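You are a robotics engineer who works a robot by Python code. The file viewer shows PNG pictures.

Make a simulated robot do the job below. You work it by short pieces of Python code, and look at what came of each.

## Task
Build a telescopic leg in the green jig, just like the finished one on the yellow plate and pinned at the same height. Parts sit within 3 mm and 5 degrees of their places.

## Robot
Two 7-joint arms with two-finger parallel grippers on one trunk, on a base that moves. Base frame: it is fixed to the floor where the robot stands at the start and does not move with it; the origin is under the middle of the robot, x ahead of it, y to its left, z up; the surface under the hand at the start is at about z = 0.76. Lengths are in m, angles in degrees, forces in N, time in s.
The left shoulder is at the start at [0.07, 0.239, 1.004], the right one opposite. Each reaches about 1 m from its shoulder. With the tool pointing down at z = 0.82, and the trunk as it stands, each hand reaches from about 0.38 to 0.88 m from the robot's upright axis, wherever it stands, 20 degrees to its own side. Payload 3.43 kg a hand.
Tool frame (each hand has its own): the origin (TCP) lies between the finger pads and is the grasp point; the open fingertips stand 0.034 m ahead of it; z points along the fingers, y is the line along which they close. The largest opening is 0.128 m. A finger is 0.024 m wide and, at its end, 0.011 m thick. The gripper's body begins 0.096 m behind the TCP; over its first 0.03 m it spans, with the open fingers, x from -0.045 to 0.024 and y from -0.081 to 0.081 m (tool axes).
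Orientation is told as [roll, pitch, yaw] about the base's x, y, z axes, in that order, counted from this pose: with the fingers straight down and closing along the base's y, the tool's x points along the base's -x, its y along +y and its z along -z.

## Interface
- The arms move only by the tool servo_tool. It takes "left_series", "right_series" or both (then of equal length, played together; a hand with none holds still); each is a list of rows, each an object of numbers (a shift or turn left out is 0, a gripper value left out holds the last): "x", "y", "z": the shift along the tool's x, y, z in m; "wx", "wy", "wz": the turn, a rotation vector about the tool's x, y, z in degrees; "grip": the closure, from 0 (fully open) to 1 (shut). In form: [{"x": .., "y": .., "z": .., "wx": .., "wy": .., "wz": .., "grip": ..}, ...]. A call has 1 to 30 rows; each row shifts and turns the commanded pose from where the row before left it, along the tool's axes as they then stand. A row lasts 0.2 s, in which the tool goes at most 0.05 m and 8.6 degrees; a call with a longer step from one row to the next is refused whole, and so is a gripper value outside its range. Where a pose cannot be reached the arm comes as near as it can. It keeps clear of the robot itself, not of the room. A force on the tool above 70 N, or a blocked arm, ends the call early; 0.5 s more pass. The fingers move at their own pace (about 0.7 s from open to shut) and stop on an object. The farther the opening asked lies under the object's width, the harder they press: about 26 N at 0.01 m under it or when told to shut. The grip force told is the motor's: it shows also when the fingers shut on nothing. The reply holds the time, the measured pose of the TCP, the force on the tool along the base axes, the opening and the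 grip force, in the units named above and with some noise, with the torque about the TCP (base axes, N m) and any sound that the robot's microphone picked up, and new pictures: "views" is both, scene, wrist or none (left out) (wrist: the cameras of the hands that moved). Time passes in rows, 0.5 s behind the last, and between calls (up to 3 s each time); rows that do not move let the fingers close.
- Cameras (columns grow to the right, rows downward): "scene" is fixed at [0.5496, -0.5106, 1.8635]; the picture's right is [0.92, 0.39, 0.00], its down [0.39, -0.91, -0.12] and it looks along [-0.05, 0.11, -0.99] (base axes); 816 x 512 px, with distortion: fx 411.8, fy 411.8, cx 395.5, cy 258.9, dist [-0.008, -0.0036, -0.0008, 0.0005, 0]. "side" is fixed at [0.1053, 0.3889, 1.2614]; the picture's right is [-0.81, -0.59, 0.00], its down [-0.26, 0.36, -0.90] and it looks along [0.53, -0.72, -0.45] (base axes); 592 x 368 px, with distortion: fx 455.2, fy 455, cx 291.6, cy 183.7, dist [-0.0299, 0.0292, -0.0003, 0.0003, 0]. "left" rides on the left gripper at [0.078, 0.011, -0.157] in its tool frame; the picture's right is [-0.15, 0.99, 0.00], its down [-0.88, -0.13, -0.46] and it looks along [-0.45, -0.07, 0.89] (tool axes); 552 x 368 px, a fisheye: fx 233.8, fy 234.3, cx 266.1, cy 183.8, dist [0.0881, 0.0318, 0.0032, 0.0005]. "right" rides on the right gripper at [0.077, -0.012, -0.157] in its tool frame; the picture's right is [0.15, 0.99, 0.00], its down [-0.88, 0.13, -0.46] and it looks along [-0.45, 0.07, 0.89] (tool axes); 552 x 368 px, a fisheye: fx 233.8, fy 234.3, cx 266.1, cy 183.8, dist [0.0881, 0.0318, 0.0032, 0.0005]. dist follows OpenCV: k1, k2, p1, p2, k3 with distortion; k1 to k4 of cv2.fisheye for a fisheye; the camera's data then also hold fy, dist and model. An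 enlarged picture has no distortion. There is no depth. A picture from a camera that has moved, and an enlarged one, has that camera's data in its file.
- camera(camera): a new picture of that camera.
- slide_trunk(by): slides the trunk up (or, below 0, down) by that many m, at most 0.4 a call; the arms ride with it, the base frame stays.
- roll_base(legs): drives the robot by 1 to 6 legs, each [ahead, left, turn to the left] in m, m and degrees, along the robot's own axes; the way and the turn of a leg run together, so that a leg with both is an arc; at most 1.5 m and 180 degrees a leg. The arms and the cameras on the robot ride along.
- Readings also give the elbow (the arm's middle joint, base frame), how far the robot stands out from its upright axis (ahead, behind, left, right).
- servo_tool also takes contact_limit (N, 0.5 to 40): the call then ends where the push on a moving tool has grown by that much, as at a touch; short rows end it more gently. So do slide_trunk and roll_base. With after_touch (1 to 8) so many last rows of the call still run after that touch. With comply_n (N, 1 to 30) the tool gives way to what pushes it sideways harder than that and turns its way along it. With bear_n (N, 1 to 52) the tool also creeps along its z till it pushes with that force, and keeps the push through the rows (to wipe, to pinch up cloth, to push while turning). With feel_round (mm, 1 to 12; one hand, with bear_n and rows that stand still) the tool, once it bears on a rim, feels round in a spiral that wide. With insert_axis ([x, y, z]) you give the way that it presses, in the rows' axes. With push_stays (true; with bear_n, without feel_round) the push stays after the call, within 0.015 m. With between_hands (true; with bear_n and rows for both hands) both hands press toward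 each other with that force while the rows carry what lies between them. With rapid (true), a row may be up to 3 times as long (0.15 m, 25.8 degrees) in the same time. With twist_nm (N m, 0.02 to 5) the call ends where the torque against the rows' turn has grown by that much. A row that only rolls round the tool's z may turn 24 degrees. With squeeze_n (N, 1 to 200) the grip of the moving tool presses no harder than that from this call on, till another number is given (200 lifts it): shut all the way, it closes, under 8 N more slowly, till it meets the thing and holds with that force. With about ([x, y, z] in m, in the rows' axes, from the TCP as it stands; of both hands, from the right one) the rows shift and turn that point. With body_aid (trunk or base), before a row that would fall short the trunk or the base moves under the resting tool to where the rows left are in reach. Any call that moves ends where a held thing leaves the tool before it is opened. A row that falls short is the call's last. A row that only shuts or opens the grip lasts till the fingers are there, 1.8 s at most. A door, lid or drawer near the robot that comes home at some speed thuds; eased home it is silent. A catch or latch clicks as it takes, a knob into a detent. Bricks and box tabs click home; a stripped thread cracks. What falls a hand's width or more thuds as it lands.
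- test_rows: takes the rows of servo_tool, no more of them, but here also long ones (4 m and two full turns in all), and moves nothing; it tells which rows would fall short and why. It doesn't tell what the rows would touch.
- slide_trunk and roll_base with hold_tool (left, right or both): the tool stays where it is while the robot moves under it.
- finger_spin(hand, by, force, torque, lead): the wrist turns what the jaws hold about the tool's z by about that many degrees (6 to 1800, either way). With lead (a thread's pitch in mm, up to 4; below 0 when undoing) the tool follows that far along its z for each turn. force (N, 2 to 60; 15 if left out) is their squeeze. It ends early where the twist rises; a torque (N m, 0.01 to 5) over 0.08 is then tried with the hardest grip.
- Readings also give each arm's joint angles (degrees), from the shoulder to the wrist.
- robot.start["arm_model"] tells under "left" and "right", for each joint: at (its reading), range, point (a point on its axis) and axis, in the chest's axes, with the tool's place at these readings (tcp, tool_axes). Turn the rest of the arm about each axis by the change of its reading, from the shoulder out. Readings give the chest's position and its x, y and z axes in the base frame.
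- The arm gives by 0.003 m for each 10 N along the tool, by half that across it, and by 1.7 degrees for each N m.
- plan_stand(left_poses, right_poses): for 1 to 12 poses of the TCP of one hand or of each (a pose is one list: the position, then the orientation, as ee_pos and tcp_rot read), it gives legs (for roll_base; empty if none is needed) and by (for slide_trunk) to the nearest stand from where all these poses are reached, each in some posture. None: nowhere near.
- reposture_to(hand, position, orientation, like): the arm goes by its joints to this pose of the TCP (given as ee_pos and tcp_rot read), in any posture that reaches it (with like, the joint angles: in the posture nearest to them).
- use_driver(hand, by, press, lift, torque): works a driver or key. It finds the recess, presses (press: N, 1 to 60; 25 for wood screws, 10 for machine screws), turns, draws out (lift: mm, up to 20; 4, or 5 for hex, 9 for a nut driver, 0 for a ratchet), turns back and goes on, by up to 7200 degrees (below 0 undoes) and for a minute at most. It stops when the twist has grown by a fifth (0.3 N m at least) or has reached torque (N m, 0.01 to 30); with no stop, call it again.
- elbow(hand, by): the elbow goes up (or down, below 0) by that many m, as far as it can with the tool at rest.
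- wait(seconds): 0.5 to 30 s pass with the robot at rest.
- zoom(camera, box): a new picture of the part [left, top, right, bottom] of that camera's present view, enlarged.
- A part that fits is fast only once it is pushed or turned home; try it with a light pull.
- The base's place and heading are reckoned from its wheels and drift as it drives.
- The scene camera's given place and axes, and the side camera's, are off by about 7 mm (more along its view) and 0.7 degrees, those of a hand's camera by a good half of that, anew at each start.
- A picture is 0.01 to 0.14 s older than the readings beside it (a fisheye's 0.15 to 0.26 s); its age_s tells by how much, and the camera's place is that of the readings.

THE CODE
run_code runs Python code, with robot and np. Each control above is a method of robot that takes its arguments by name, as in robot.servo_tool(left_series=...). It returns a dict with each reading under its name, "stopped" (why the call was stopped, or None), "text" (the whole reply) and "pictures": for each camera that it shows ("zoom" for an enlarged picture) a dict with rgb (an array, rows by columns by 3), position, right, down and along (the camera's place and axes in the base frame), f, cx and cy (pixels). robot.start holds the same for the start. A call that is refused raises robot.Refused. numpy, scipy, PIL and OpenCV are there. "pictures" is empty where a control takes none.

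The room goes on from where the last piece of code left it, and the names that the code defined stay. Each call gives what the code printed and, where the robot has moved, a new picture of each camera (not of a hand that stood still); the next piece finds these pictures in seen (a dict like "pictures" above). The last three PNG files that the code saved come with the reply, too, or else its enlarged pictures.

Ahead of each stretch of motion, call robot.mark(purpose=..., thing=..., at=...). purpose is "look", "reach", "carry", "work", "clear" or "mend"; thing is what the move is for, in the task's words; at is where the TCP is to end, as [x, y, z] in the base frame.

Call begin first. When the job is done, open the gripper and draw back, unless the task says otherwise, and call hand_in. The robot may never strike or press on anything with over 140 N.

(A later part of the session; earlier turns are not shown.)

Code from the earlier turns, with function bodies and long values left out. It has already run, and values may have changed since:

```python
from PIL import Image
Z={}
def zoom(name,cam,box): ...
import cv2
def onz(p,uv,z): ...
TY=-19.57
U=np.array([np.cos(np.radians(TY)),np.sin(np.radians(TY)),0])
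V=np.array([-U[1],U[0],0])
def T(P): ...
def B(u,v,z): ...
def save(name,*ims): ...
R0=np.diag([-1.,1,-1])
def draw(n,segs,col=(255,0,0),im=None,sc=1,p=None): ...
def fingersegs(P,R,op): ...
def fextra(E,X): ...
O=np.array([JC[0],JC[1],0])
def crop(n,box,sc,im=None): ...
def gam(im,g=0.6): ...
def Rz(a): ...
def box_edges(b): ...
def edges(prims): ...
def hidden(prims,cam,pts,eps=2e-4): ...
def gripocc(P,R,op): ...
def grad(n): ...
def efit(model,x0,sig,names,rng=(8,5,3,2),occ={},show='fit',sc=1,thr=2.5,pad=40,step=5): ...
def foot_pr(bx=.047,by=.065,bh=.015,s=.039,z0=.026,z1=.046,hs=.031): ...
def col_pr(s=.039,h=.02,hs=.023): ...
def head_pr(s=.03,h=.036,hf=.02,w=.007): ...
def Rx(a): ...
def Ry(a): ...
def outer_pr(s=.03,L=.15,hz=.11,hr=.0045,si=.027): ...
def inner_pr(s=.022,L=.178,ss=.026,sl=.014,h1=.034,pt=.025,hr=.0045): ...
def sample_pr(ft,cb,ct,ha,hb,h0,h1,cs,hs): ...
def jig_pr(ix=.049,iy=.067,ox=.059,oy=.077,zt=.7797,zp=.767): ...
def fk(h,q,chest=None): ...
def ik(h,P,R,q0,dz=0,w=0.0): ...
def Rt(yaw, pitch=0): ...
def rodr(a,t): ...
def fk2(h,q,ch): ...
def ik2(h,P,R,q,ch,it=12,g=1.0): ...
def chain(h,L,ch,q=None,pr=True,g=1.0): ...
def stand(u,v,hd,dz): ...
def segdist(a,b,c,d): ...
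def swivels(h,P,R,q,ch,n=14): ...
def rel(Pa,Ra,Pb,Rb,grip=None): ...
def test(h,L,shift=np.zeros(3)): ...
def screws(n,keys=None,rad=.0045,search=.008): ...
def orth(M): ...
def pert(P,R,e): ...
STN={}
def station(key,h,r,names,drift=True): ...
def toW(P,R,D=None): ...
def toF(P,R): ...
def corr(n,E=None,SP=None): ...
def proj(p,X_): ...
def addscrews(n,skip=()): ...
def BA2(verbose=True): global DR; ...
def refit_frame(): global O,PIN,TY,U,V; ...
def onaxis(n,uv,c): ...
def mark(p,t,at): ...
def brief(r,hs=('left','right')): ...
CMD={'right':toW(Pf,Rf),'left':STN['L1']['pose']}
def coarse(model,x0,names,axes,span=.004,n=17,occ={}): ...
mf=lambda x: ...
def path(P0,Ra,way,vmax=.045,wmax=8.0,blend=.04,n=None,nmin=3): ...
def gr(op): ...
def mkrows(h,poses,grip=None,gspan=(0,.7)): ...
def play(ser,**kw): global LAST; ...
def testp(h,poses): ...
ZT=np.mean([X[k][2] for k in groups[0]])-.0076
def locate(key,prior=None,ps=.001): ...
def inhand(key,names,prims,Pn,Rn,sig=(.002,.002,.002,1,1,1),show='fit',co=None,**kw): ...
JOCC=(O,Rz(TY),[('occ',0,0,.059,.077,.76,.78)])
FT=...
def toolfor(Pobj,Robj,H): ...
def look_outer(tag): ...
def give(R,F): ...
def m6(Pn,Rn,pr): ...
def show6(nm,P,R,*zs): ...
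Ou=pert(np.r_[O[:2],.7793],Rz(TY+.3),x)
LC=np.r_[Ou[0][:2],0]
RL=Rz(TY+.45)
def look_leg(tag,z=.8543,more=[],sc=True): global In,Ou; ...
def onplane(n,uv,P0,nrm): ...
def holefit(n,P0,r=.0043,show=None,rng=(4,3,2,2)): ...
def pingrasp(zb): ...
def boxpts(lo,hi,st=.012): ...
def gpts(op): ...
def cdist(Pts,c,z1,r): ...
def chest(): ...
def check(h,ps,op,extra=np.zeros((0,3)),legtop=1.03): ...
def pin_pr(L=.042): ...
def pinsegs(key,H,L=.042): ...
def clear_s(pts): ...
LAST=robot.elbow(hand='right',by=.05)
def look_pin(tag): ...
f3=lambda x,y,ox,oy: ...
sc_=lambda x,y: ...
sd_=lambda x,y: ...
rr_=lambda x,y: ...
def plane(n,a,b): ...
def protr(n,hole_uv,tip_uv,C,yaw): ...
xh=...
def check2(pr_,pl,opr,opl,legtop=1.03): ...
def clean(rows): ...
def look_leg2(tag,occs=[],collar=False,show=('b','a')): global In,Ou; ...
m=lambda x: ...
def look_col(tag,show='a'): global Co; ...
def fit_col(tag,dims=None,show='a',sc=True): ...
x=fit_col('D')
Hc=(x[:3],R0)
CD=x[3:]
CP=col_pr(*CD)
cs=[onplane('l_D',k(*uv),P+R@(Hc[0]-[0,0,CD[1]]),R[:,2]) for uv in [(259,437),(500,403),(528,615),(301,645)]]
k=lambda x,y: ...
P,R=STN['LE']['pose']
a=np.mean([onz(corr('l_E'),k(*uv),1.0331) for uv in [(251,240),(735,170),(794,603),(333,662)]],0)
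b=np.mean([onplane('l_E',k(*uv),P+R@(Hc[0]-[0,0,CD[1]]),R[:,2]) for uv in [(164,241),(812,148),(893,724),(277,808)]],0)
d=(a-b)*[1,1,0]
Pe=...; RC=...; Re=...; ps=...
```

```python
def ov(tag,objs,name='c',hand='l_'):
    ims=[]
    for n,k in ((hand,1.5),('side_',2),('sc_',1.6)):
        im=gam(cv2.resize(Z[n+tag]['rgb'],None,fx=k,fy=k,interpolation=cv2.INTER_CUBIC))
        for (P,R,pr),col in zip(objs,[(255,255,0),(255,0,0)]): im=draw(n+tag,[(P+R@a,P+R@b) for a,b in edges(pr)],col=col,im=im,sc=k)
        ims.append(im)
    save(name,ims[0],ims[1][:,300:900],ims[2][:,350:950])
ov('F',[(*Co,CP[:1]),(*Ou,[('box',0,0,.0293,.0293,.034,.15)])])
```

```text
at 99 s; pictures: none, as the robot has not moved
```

View /workdir/runs/start0/c.png

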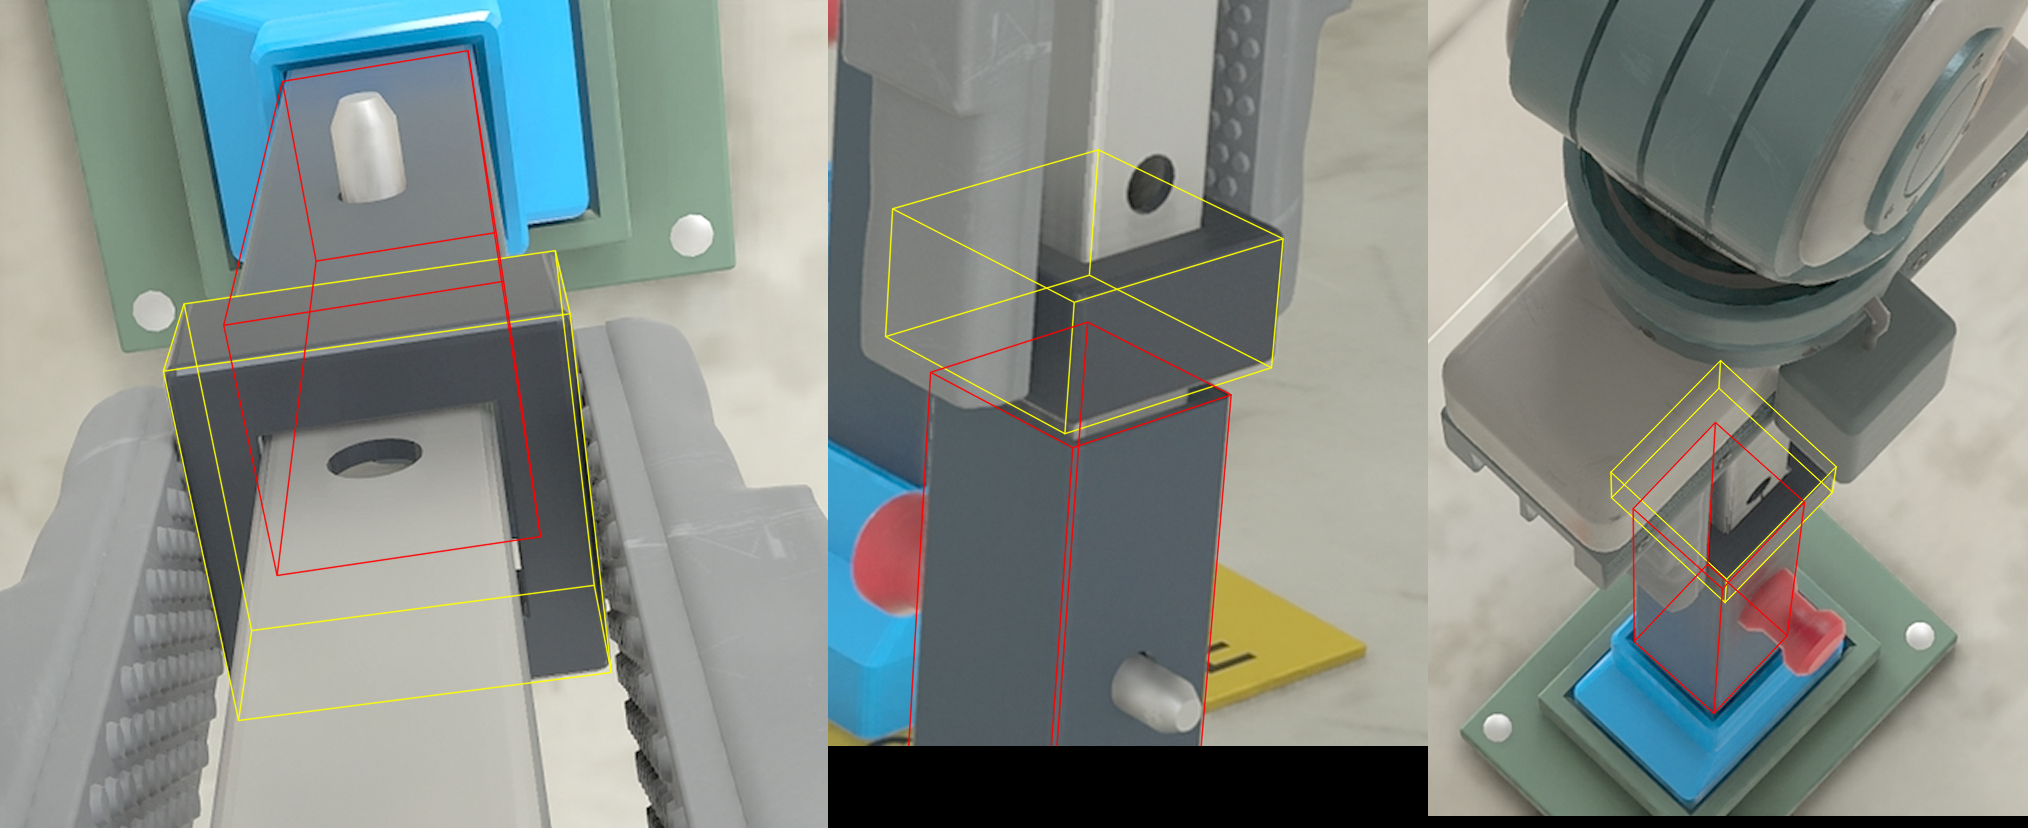

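```python
P,R=STN['LF']['pose'];CMD['left']=(P,R);P1=P-.0004*U-.0005*V;R=Rz(.2)@R
ps=[(P1-[0,0,z],R) for z in (.002,.004,.006,.008,.011,.015,.018,.020,.0215,.023)]
mark('work','collar',ps[-2][0])
play({'left':mkrows('left',ps)},contact_limit=8)
look_col('G');ov('G',[(*Co,CP[:1]),(*Ou,[('box',0,0,.0293,.0293,.034,.15)])],name='G1')
```

```text
left rows 10 meas-cmd mm [-0.7  0.5 13.6] deg [ 0.02 -0.04 -0.07]
t 100.5 stopped stopped in row 7 (left hand): the force on the tool changed by as much as was asked; the commanded pose now lies on the row's line, as far along as the tool got {"left joints allow a turn about the tool's z of": [250.0, -90.0], 'stopped in row 7 (left hand)': "the force on the tool changed by as much as was asked; the commanded pose now lies on the row's line, as far along as the tool got"}
left T [ -1.1   0.7 962.9] rpy [  0.1   0.  -19.1] F [0.4, 1.3, 0.0] Tq [0.01, -0.01, 0.06] op 0.0373 gf 26.0 q [91.6, 8.8, -105.1, 109.5, 86.2, -75.5, 81.7] elb [-0.09  0.31  1.29]
["left joints allow a turn about the tool's z of: [250.0, -90.0]", "stopped in row 7 (left hand): the force on the tool changed by as much as was asked; the commanded pose now lies on the row's line, as far along as the tool got"]
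l_G 5.63 times; it has an f, cx and cy of its own (552, 552, 3)
l_G2 3.10 times; it has an f, cx and cy of its own (552, 552, 3)
LG ['J2', 'J1', 'J2', 'J3', 'J4'] res [-0.1 -0.1  0.1  0.2  0.2  0.3 -0.3 -0.2 -0.3 -0.1] T [ -0.4  -0.6 962.9] [  0.09   0.   -19.21] vs cmd [-0.  -0.7 13.6]
side_G 6.15 times; it has an f, cx and cy of its own (373, 592, 3)
sc_G 6.00 times; it has an f, cx and cy of its own (510, 816, 3)
collar by hand cam [[-0.35, -0.64, 925.04], [-0.35, -0.67, 944.04]] [0.09 0.   0.29]
at 101 s; pictures: scene, left, side
```

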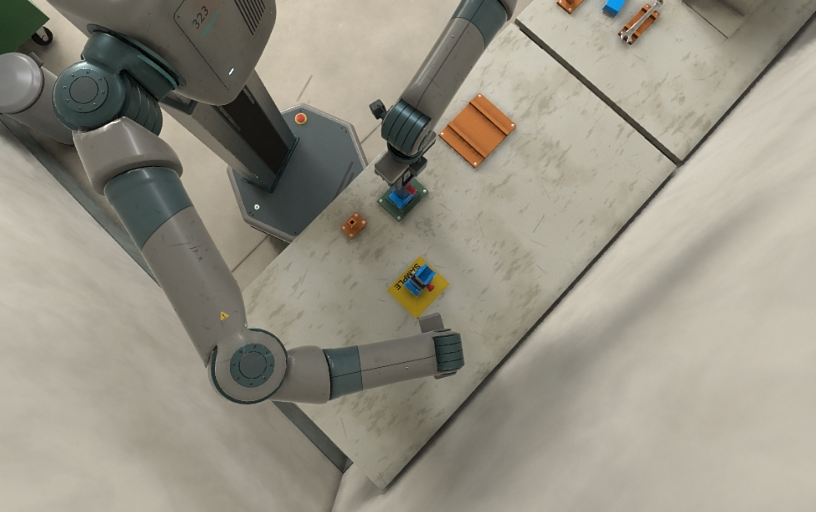

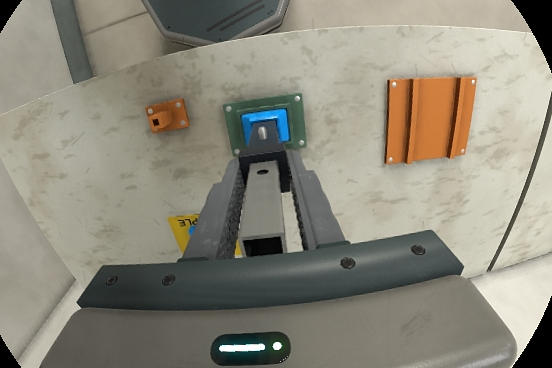

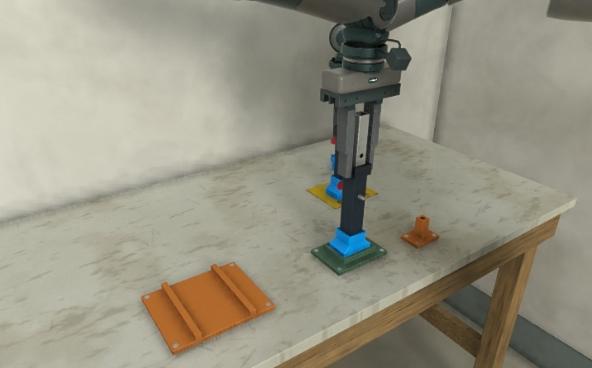

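View /workdir/runs/start0/G1.png

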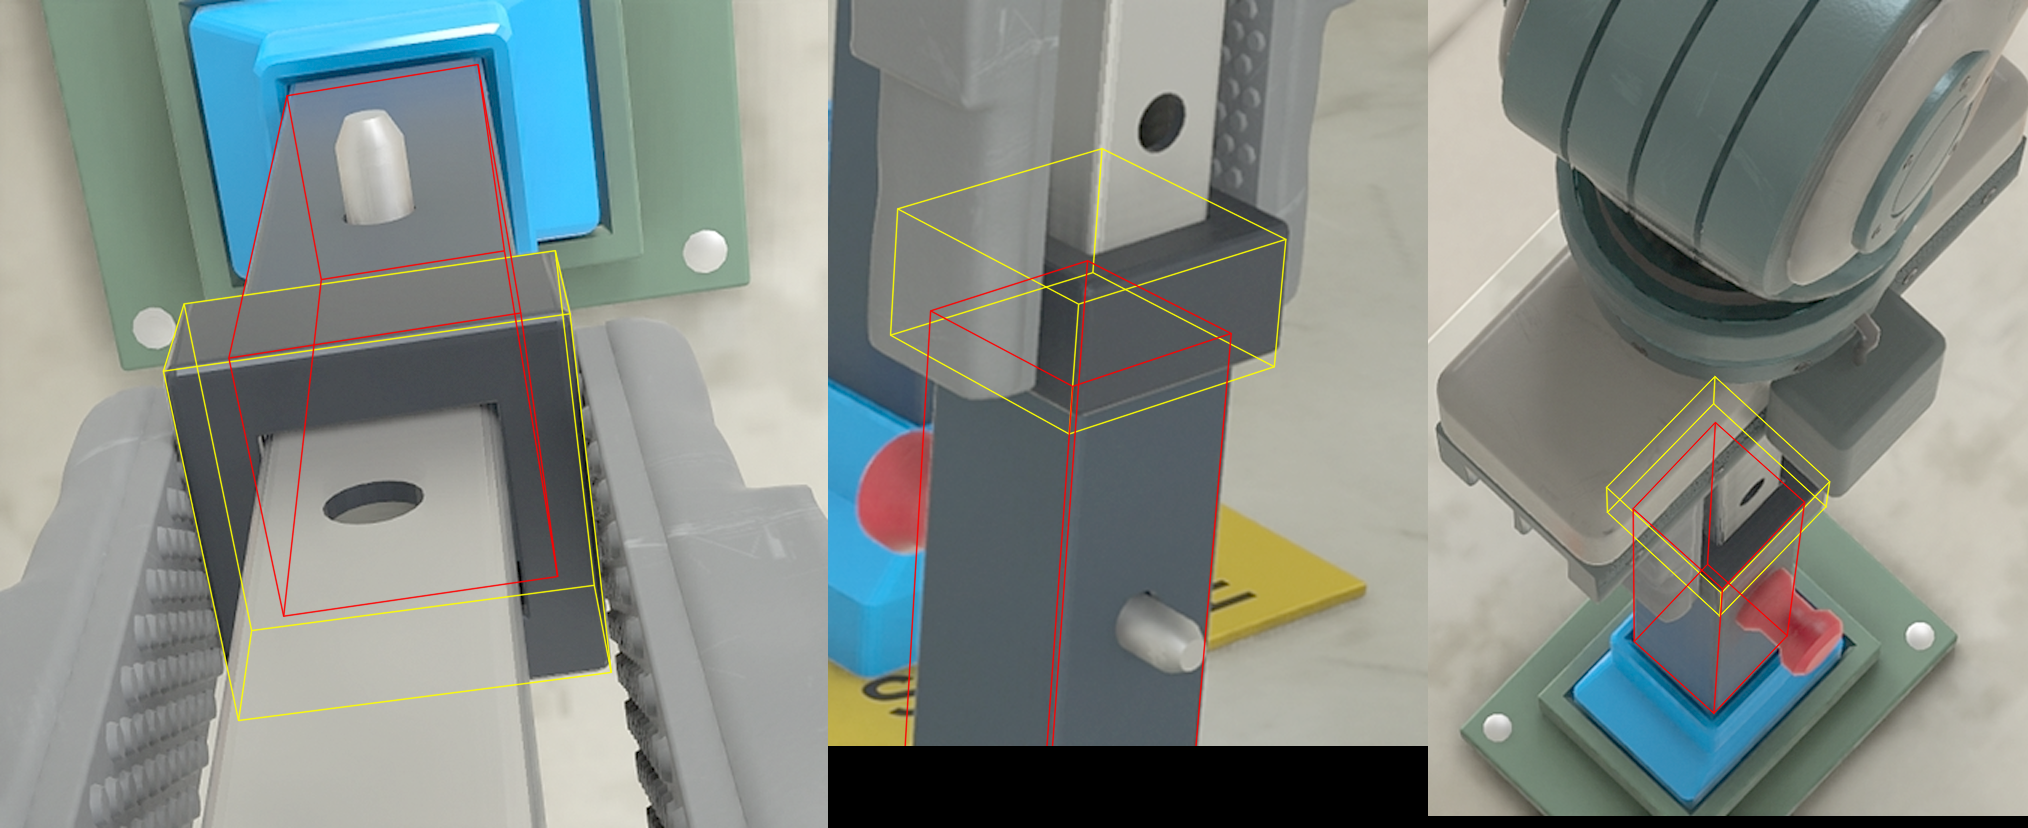

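```python
P,R=STN['LG']['pose'];g=[gripocc(P,R,.0375),(Co[0]+[0,0,.002],Co[1],[('occ',0,0,.039,.039,-.003,.02),('occ',0,0,.023,.023,0,.11)]),JOCC,(LC,RL,[('occ',.026,0,.024,.02,.879,.899),('occ',-.02,0,.016,.011,.883,.895)])]
zoom('side_G2','side',[300,200,396,275])
nm=['l_G','l_G2'];x=efit(lambda x:(x[:3],Rz(x[3]),FT[:3]+[('occ',0,0,.03,.03,0,.16)]),[*O[:2],.7675,TY+.3],[.002,.002,.0002,1],nm,rng=(5,3,2),occ={n:g for n in nm},show='G2');print('foot hand cam',T(x[:3])*1000,x[3]-TY)
nm=['sc_G','side_G2'];x=efit(lambda x:(x[:3],Rz(x[3]),FT[:3]+[('occ',0,0,.03,.03,0,.16)]),[*O[:2],.7675,TY+.3],[.002,.002,.0002,1],nm,rng=(3,2,2),occ={n:g for n in nm},show=None);print('foot fixed cams',T(x[:3])*1000,x[3]-TY)
nm=['sc_G','side_G'];m=lambda x:(x[:3],Rz(x[3]),[('box',0,0,.0375,.0375,0,.0188),('occ',0,0,.023,.023,0,.11)])
x=coarse(m,[*(Co[0]+[0,0,.002]),TY+.3],nm,[0,1,2],span=.0015,n=7,occ={n:g[:1] for n in nm});x=efit(m,x,[.002,.002,.002,.05],nm,rng=(3,2,2),occ={n:g[:1] for n in nm},show='G3',thr=1.5);print('collar fixed cams',T(x[:3])*1000,x[3]-TY)
save('G4',gam(crop('side_G',[170,60,410,300],4),.5),gam(crop('sc_G',[320,210,490,430],4.3),.5))
```

```text
side_G2 4.96 times; it has an f, cx and cy of its own (373, 592, 3)
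foot hand cam [  0.353   -0.4135 767.4898] -0.038537938858731025
foot fixed cams [  0.9522  -0.6069 767.4456] -0.504752986198227
collar fixed cams [  0.3716  -1.984  927.0386] 0.30194583603460856
at 101 s; pictures: G2.png, G3.png, G4.png
```

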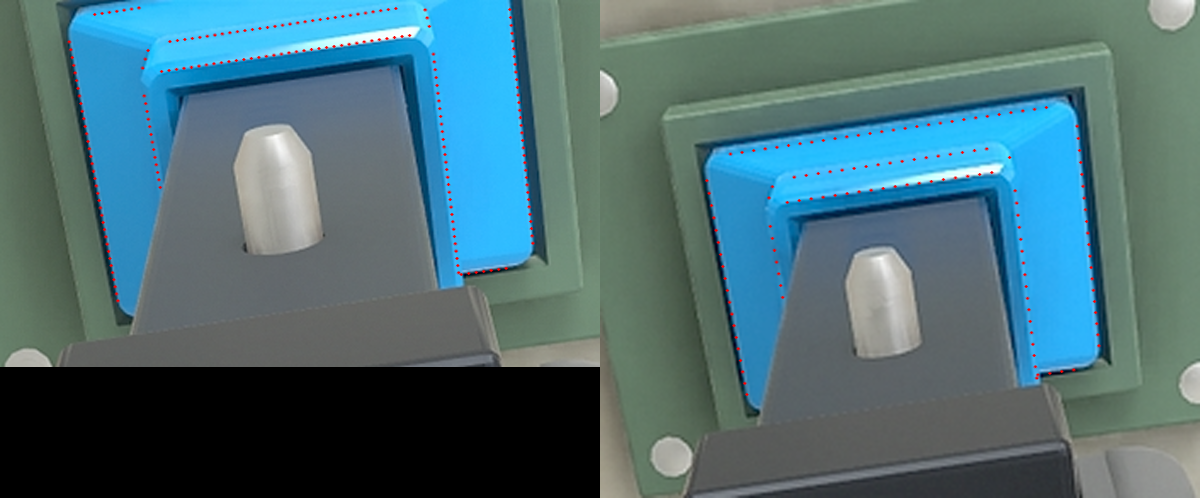

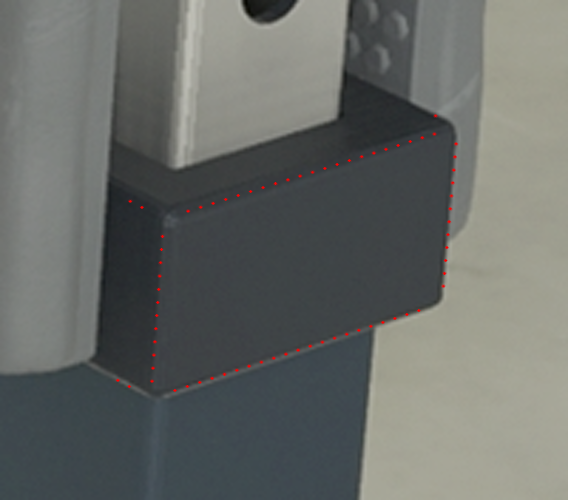

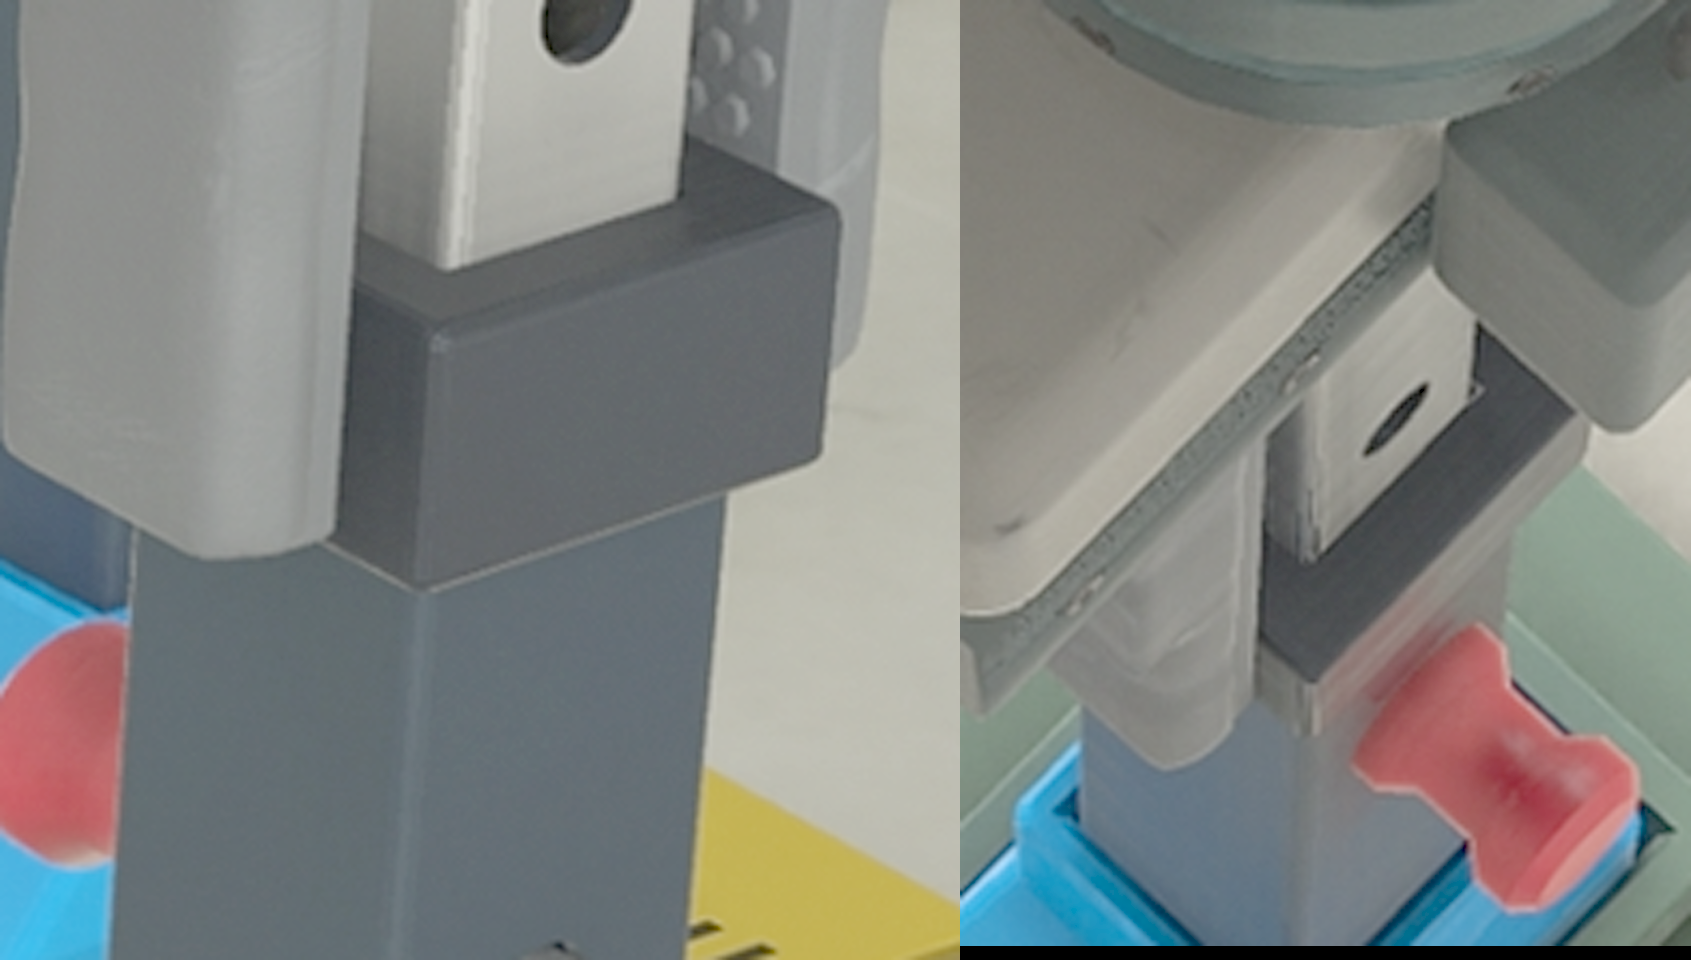

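```python
P,R=STN['LG']['pose'];P=P+[0,0,.0015];CMD['left']=(P,R);P1=P+.0005*U+.0006*V;R=Rz(-.2)@R
ps=[(P1-[0,0,z],R) for z in (0,.0005,.002,.004,.007,.010,.012,.014,.0155)]
play({'left':mkrows('left',ps)},contact_limit=12)
look_col('H');ov('H',[(*Co,CP[:1]),(*Ou,[('box',0,0,.0293,.0293,.034,.15)])],name='H1')
save('H2',gam(crop('side_H',[150,30,430,373],2.5),.5),gam(Z['l_H']['rgb']))
```

```text
left rows 9 meas-cmd mm [0.2 1.8 1.5] deg [ 0.11 -0.1   0.17]
t 102.8 stopped None {"left joints allow a turn about the tool's z of": [250.0, -90.0], 'heard': 'snap'}
left T [  0.3   1.9 950.4] rpy [  0.2  -0.1 -19.2] F [-0.5, 0.3, 3.8] Tq [0.04, -0.03, 0.05] op 0.0373 gf 25.8 q [90.4, 8.6, -106.0, 108.8, 84.7, -75.0, 81.6] elb [-0.09  0.31  1.27]
["left joints allow a turn about the tool's z of: [250.0, -90.0]", 'heard: snap']
l_H 5.63 times; it has an f, cx and cy of its own (552, 552, 3)
l_H2 3.10 times; it has an f, cx and cy of its own (552, 552, 3)
LH ['J2', 'J3', 'J1', 'J2', 'J3', 'J4'] res [ 0.3 -0.2 -0.7 -0.2  0.2 -0.1  0.5  0.3  0.   0.2 -0.4  0.3] T [  0.   -0.7 951.2] [  0.2   -0.05 -19.26] vs cmd [-0.  -0.8  2.3]
side_H 6.15 times; it has an f, cx and cy of its own (373, 592, 3)
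sc_H 6.00 times; it has an f, cx and cy of its own (510, 816, 3)
collar by hand cam [[0.15, -0.72, 913.32], [0.13, -0.79, 932.32]] [ 0.2  -0.05  0.25]
at 103 s; pictures: scene, left, side, H2.png
```

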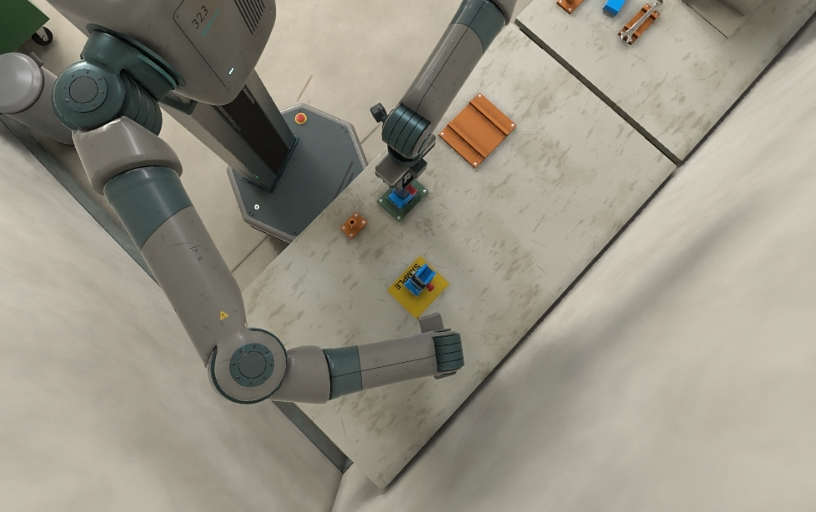

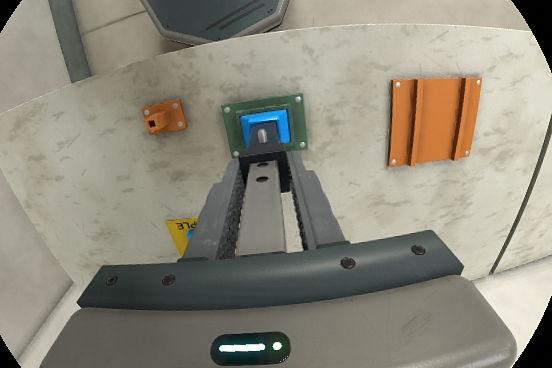

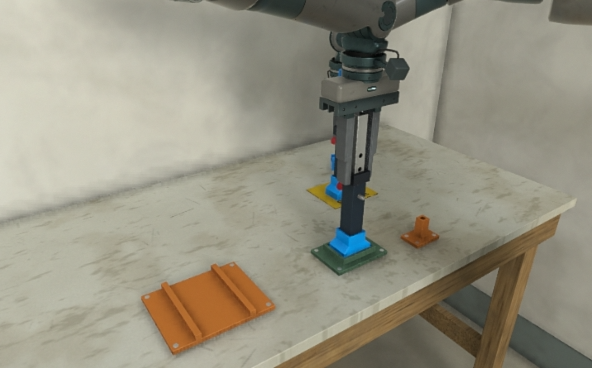

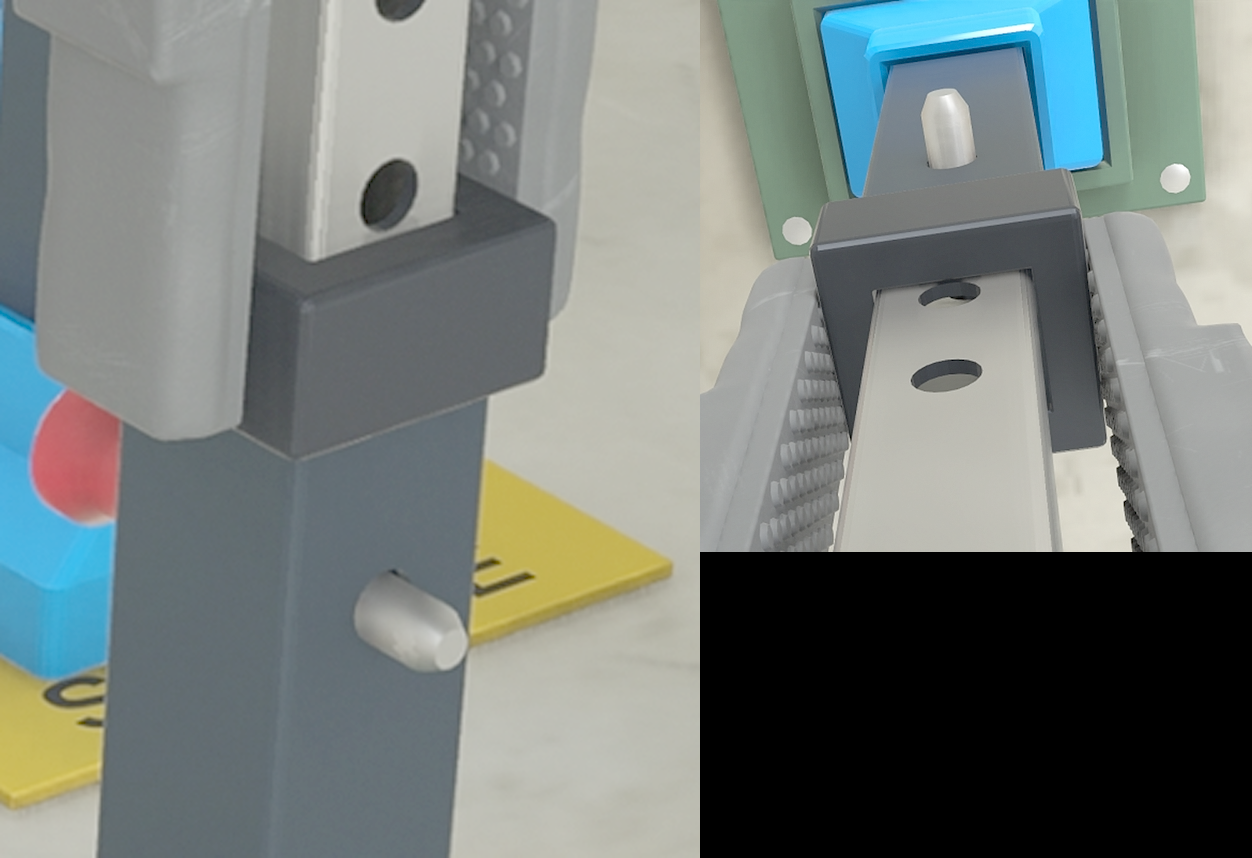

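```python
P,R=CMD['left'];Pseat=P.copy()
ps=[(P+[0,0,z],R) for z in (-.0015,-.003,-.003,0,.003,.0048,.0048,.0048,.0048)]
play({'left':clean(mkrows('left',ps))})
zoom('side_I','side',[304,150,400,210]);zoom('side_I2','side',[300,200,396,275])
save('I1',gam(crop('side_I',[190,30,430,340],2.5),.5),crop('side_G2',[180,100,440,320],2.5),crop('side_I2',[180,100,440,320],2.5))
```

```text
left rows 9 meas-cmd mm [-0.7  2.  -1.8] deg [ 0.01 -0.2   0.17]
t 104.7 stopped None {'left_mean force': [0.94, -0.43, -6.15], 'right_mean force': [0.27, -0.25, 0.13], "left joints allow a turn about the tool's z of": [250.0, -90.0]}
left T [ -0.7   2.1 951.9] rpy [  0.1  -0.2 -19.2] F [1.5, 0.7, -5.7] Tq [-0.04, -0.13, 0.01] op 0.0373 gf 25.9 q [90.5, 8.8, -105.8, 109.3, 84.6, -75.1, 81.8] elb [-0.09  0.31  1.28]
['left_mean force: [0.94, -0.43, -6.15]', 'right_mean force: [0.27, -0.25, 0.13]', "left joints allow a turn about the tool's z of: [250.0, -90.0]"]
side_I 6.15 times; it has an f, cx and cy of its own (373, 592, 3)
side_I2 4.96 times; it has an f, cx and cy of its own (373, 592, 3)
at 105 s; pictures: scene, side, I1.png
```

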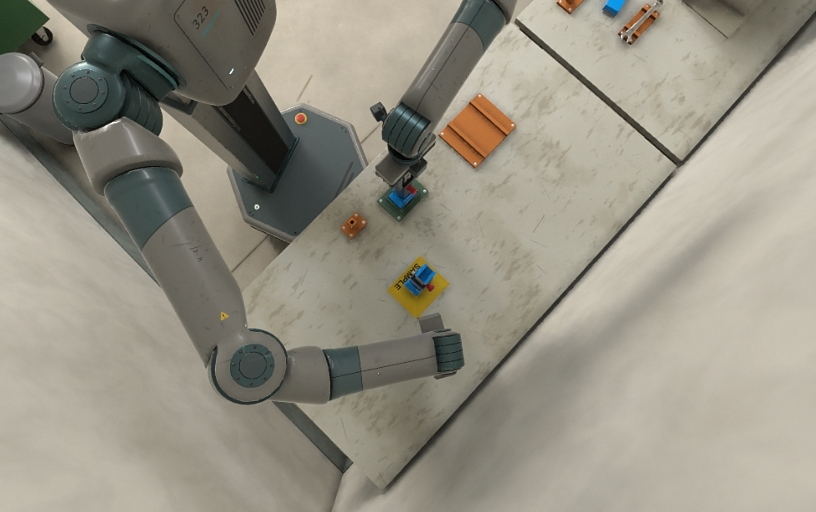

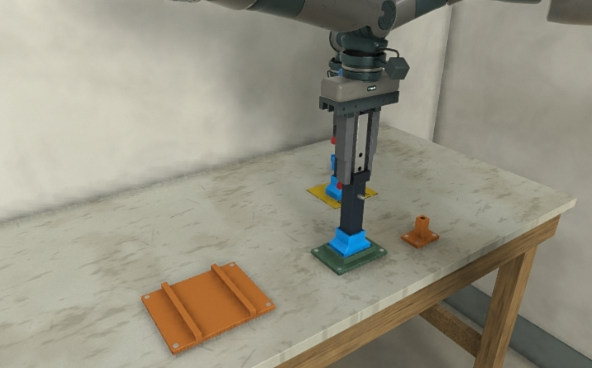

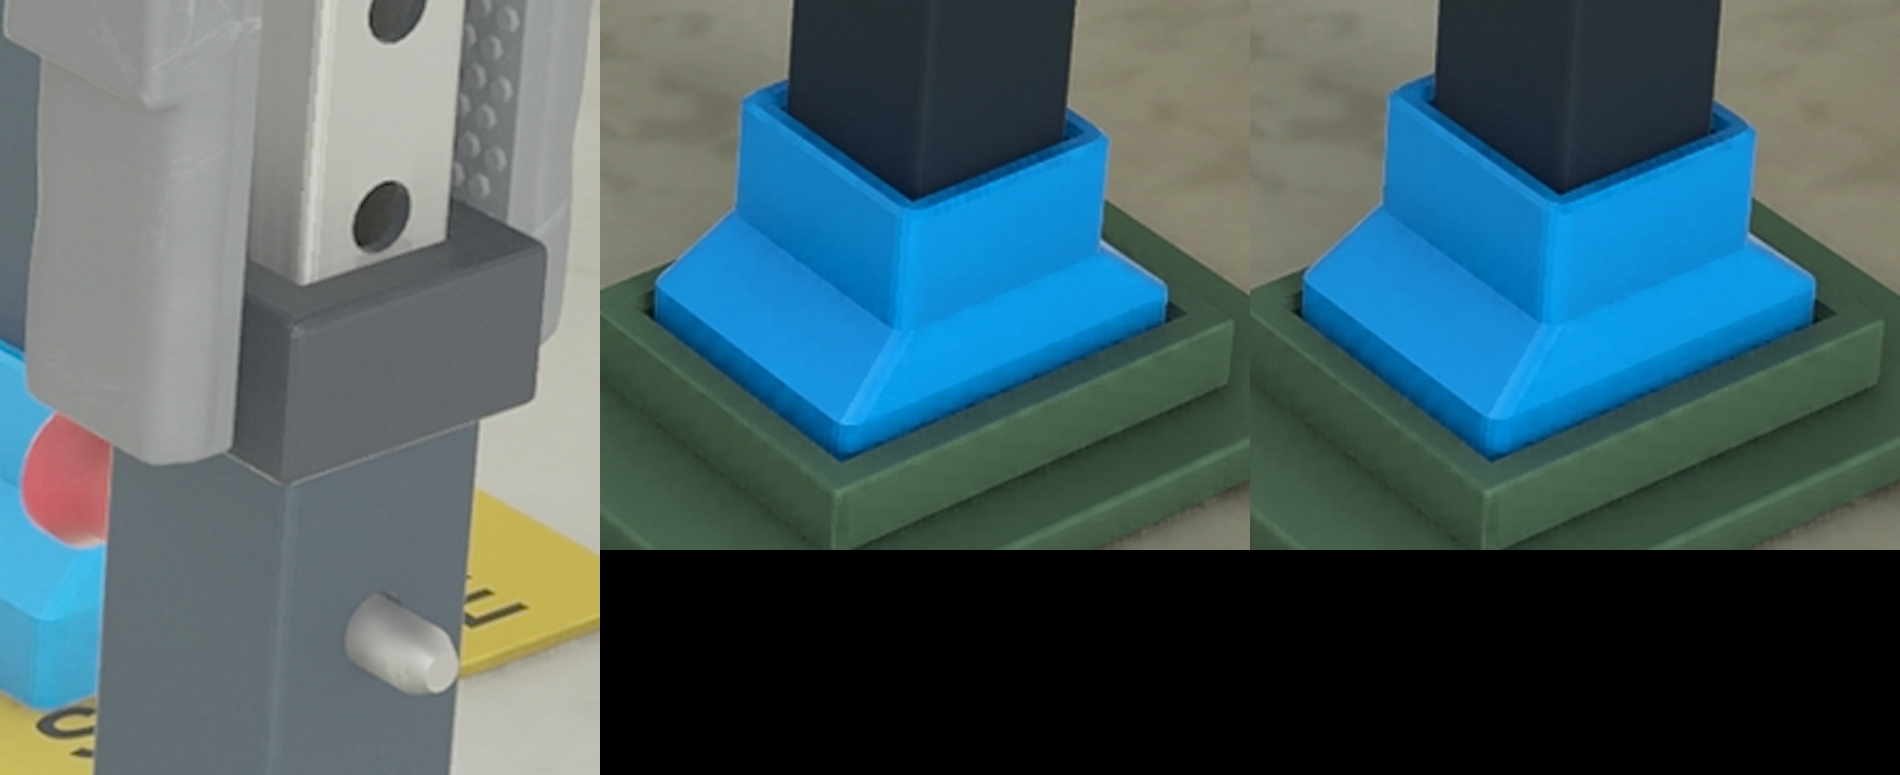

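```python
zoom('r_J','right',[225,100,315,190]);station('RJ','right',LAST,['r_J']);STN['RJ']['pose']=((STN['RJ']['pose'][0]+STN['RA']['pose'][0])/2,orth(STN['RJ']['pose'][1]+STN['RA']['pose'][1]))
m=lambda x:(np.r_[x[:2],ZT],Rz(x[2]),head_pr(*x[3:]))
x=coarse(m,xh,['r_J'],[0,1],span=.004);xh=efit(m,x,[.003,.003,2]+[.0003]*4,['r_J'],rng=(4,3,2),show='J1');print('head',xh,T(np.r_[xh[:2],0]))
CMD['right']=STN['RJ']['pose'];Rh=Rt(xh[2]+90);Ph=np.r_[xh[:2],ZT+.007+.034]
P,R=CMD['left'];Pd=Pseat+[0,0,.0012]
pl=[(Pd,R),(Pd,R),(Pd,R),(Pd,R)]+path(Pd,R,[(Pd+[0,0,.155],R,.022),(Pd+[0,0,.155]+.23*V,R)],vmax=.04)
rl=clean(mkrows('left',pl));rl[2]['grip']=gr(.066)
rr=mkrows('right',path(*CMD['right'],[(Ph,Rh)],n=6))+[{'x':0.},{'grip':1.}]
rr=[{'x':0.}]*(len(rl)-len(rr))+rr
t=robot.test_rows(left_series=rl,right_series=rr);print(t['text'])
if 'every row' in t['text']:
    mark('reach','fork head',Ph)
    play({'left':rl,'right':rr})
    look_leg2('K',occs=[(LC,RL,[('occ',0,0,.039,.039,.912,.934)])],show=(None,'K1'))
    zoom('r_K','right',[225,115,320,210]);station('RK','right',LAST,['r_K']);save('K2',Z['r_K']['rgb'])
```

```text
r_J 5.89 times; it has an f, cx and cy of its own (552, 552, 3)
head [  0.6574  -0.5583 -49.6588   0.0294   0.0339   0.0195   0.0072] [ 0.3119 -0.2254  0.    ]
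every row is in reach
left rows 16 meas-cmd mm [-2.8  3.  -0.7] deg [-0.09 -0.    0.27]
right rows 16 meas-cmd mm [ 0.3  1.2 -0.9] deg [ 0.   -0.    0.02]
t 108.8 stopped None {"left joints allow a turn about the tool's z of": [220.0, -120.0], "right joints allow a turn about the tool's z of": [190.0, -160.0]}
left T [  -2.7  233.  1104.4] rpy [  0.    0.  -19.1] F [0.3, 0.8, 0.4] Tq [0.02, 0.0, 0.01] op 0.0662 gf 0.1 q [102.4, 38.2, -97.3, 112.7, 98.9, -86.6, 54.3] elb [-0.23  0.48  1.36]
right T [ 312.2 -224.2  800.4] rpy [ 0.   0.  40.4] F [-0.2, -1.0, 0.9] Tq [-0.02, -0.05, 0.0] op 0.0296 gf 26.2 q [80.8, 38.0, -115.5, 66.8, 95.7, -58.3, -11.3] elb [ 0.09 -0.42  1.21]
["left joints allow a turn about the tool's z of: [220.0, -120.0]", "right joints allow a turn about the tool's z of: [190.0, -160.0]"]
side_K1 6.15 times; it has an f, cx and cy of its own (373, 592, 3)
side_K2 6.15 times; it has an f, cx and cy of its own (373, 592, 3)
sc_K 6.00 times; it has an f, cx and cy of its own (510, 816, 3)
outer [[7.32, -7.31, 779.28], [7.27, -7.48, 889.28], [7.26, -7.55, 929.28]] [ 0.09 -0.02  0.39]
inner [[4.76, -6.88, 853.79], [3.96, -5.73, 888.76], [0.63, -0.96, 1033.64]] [-1.89 -1.31  0.16]
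r_K 5.63 times; it has an f, cx and cy of its own (552, 552, 3)
at 109 s; pictures: scene, right, left, side, J1.png, K1.png, K2.png
```

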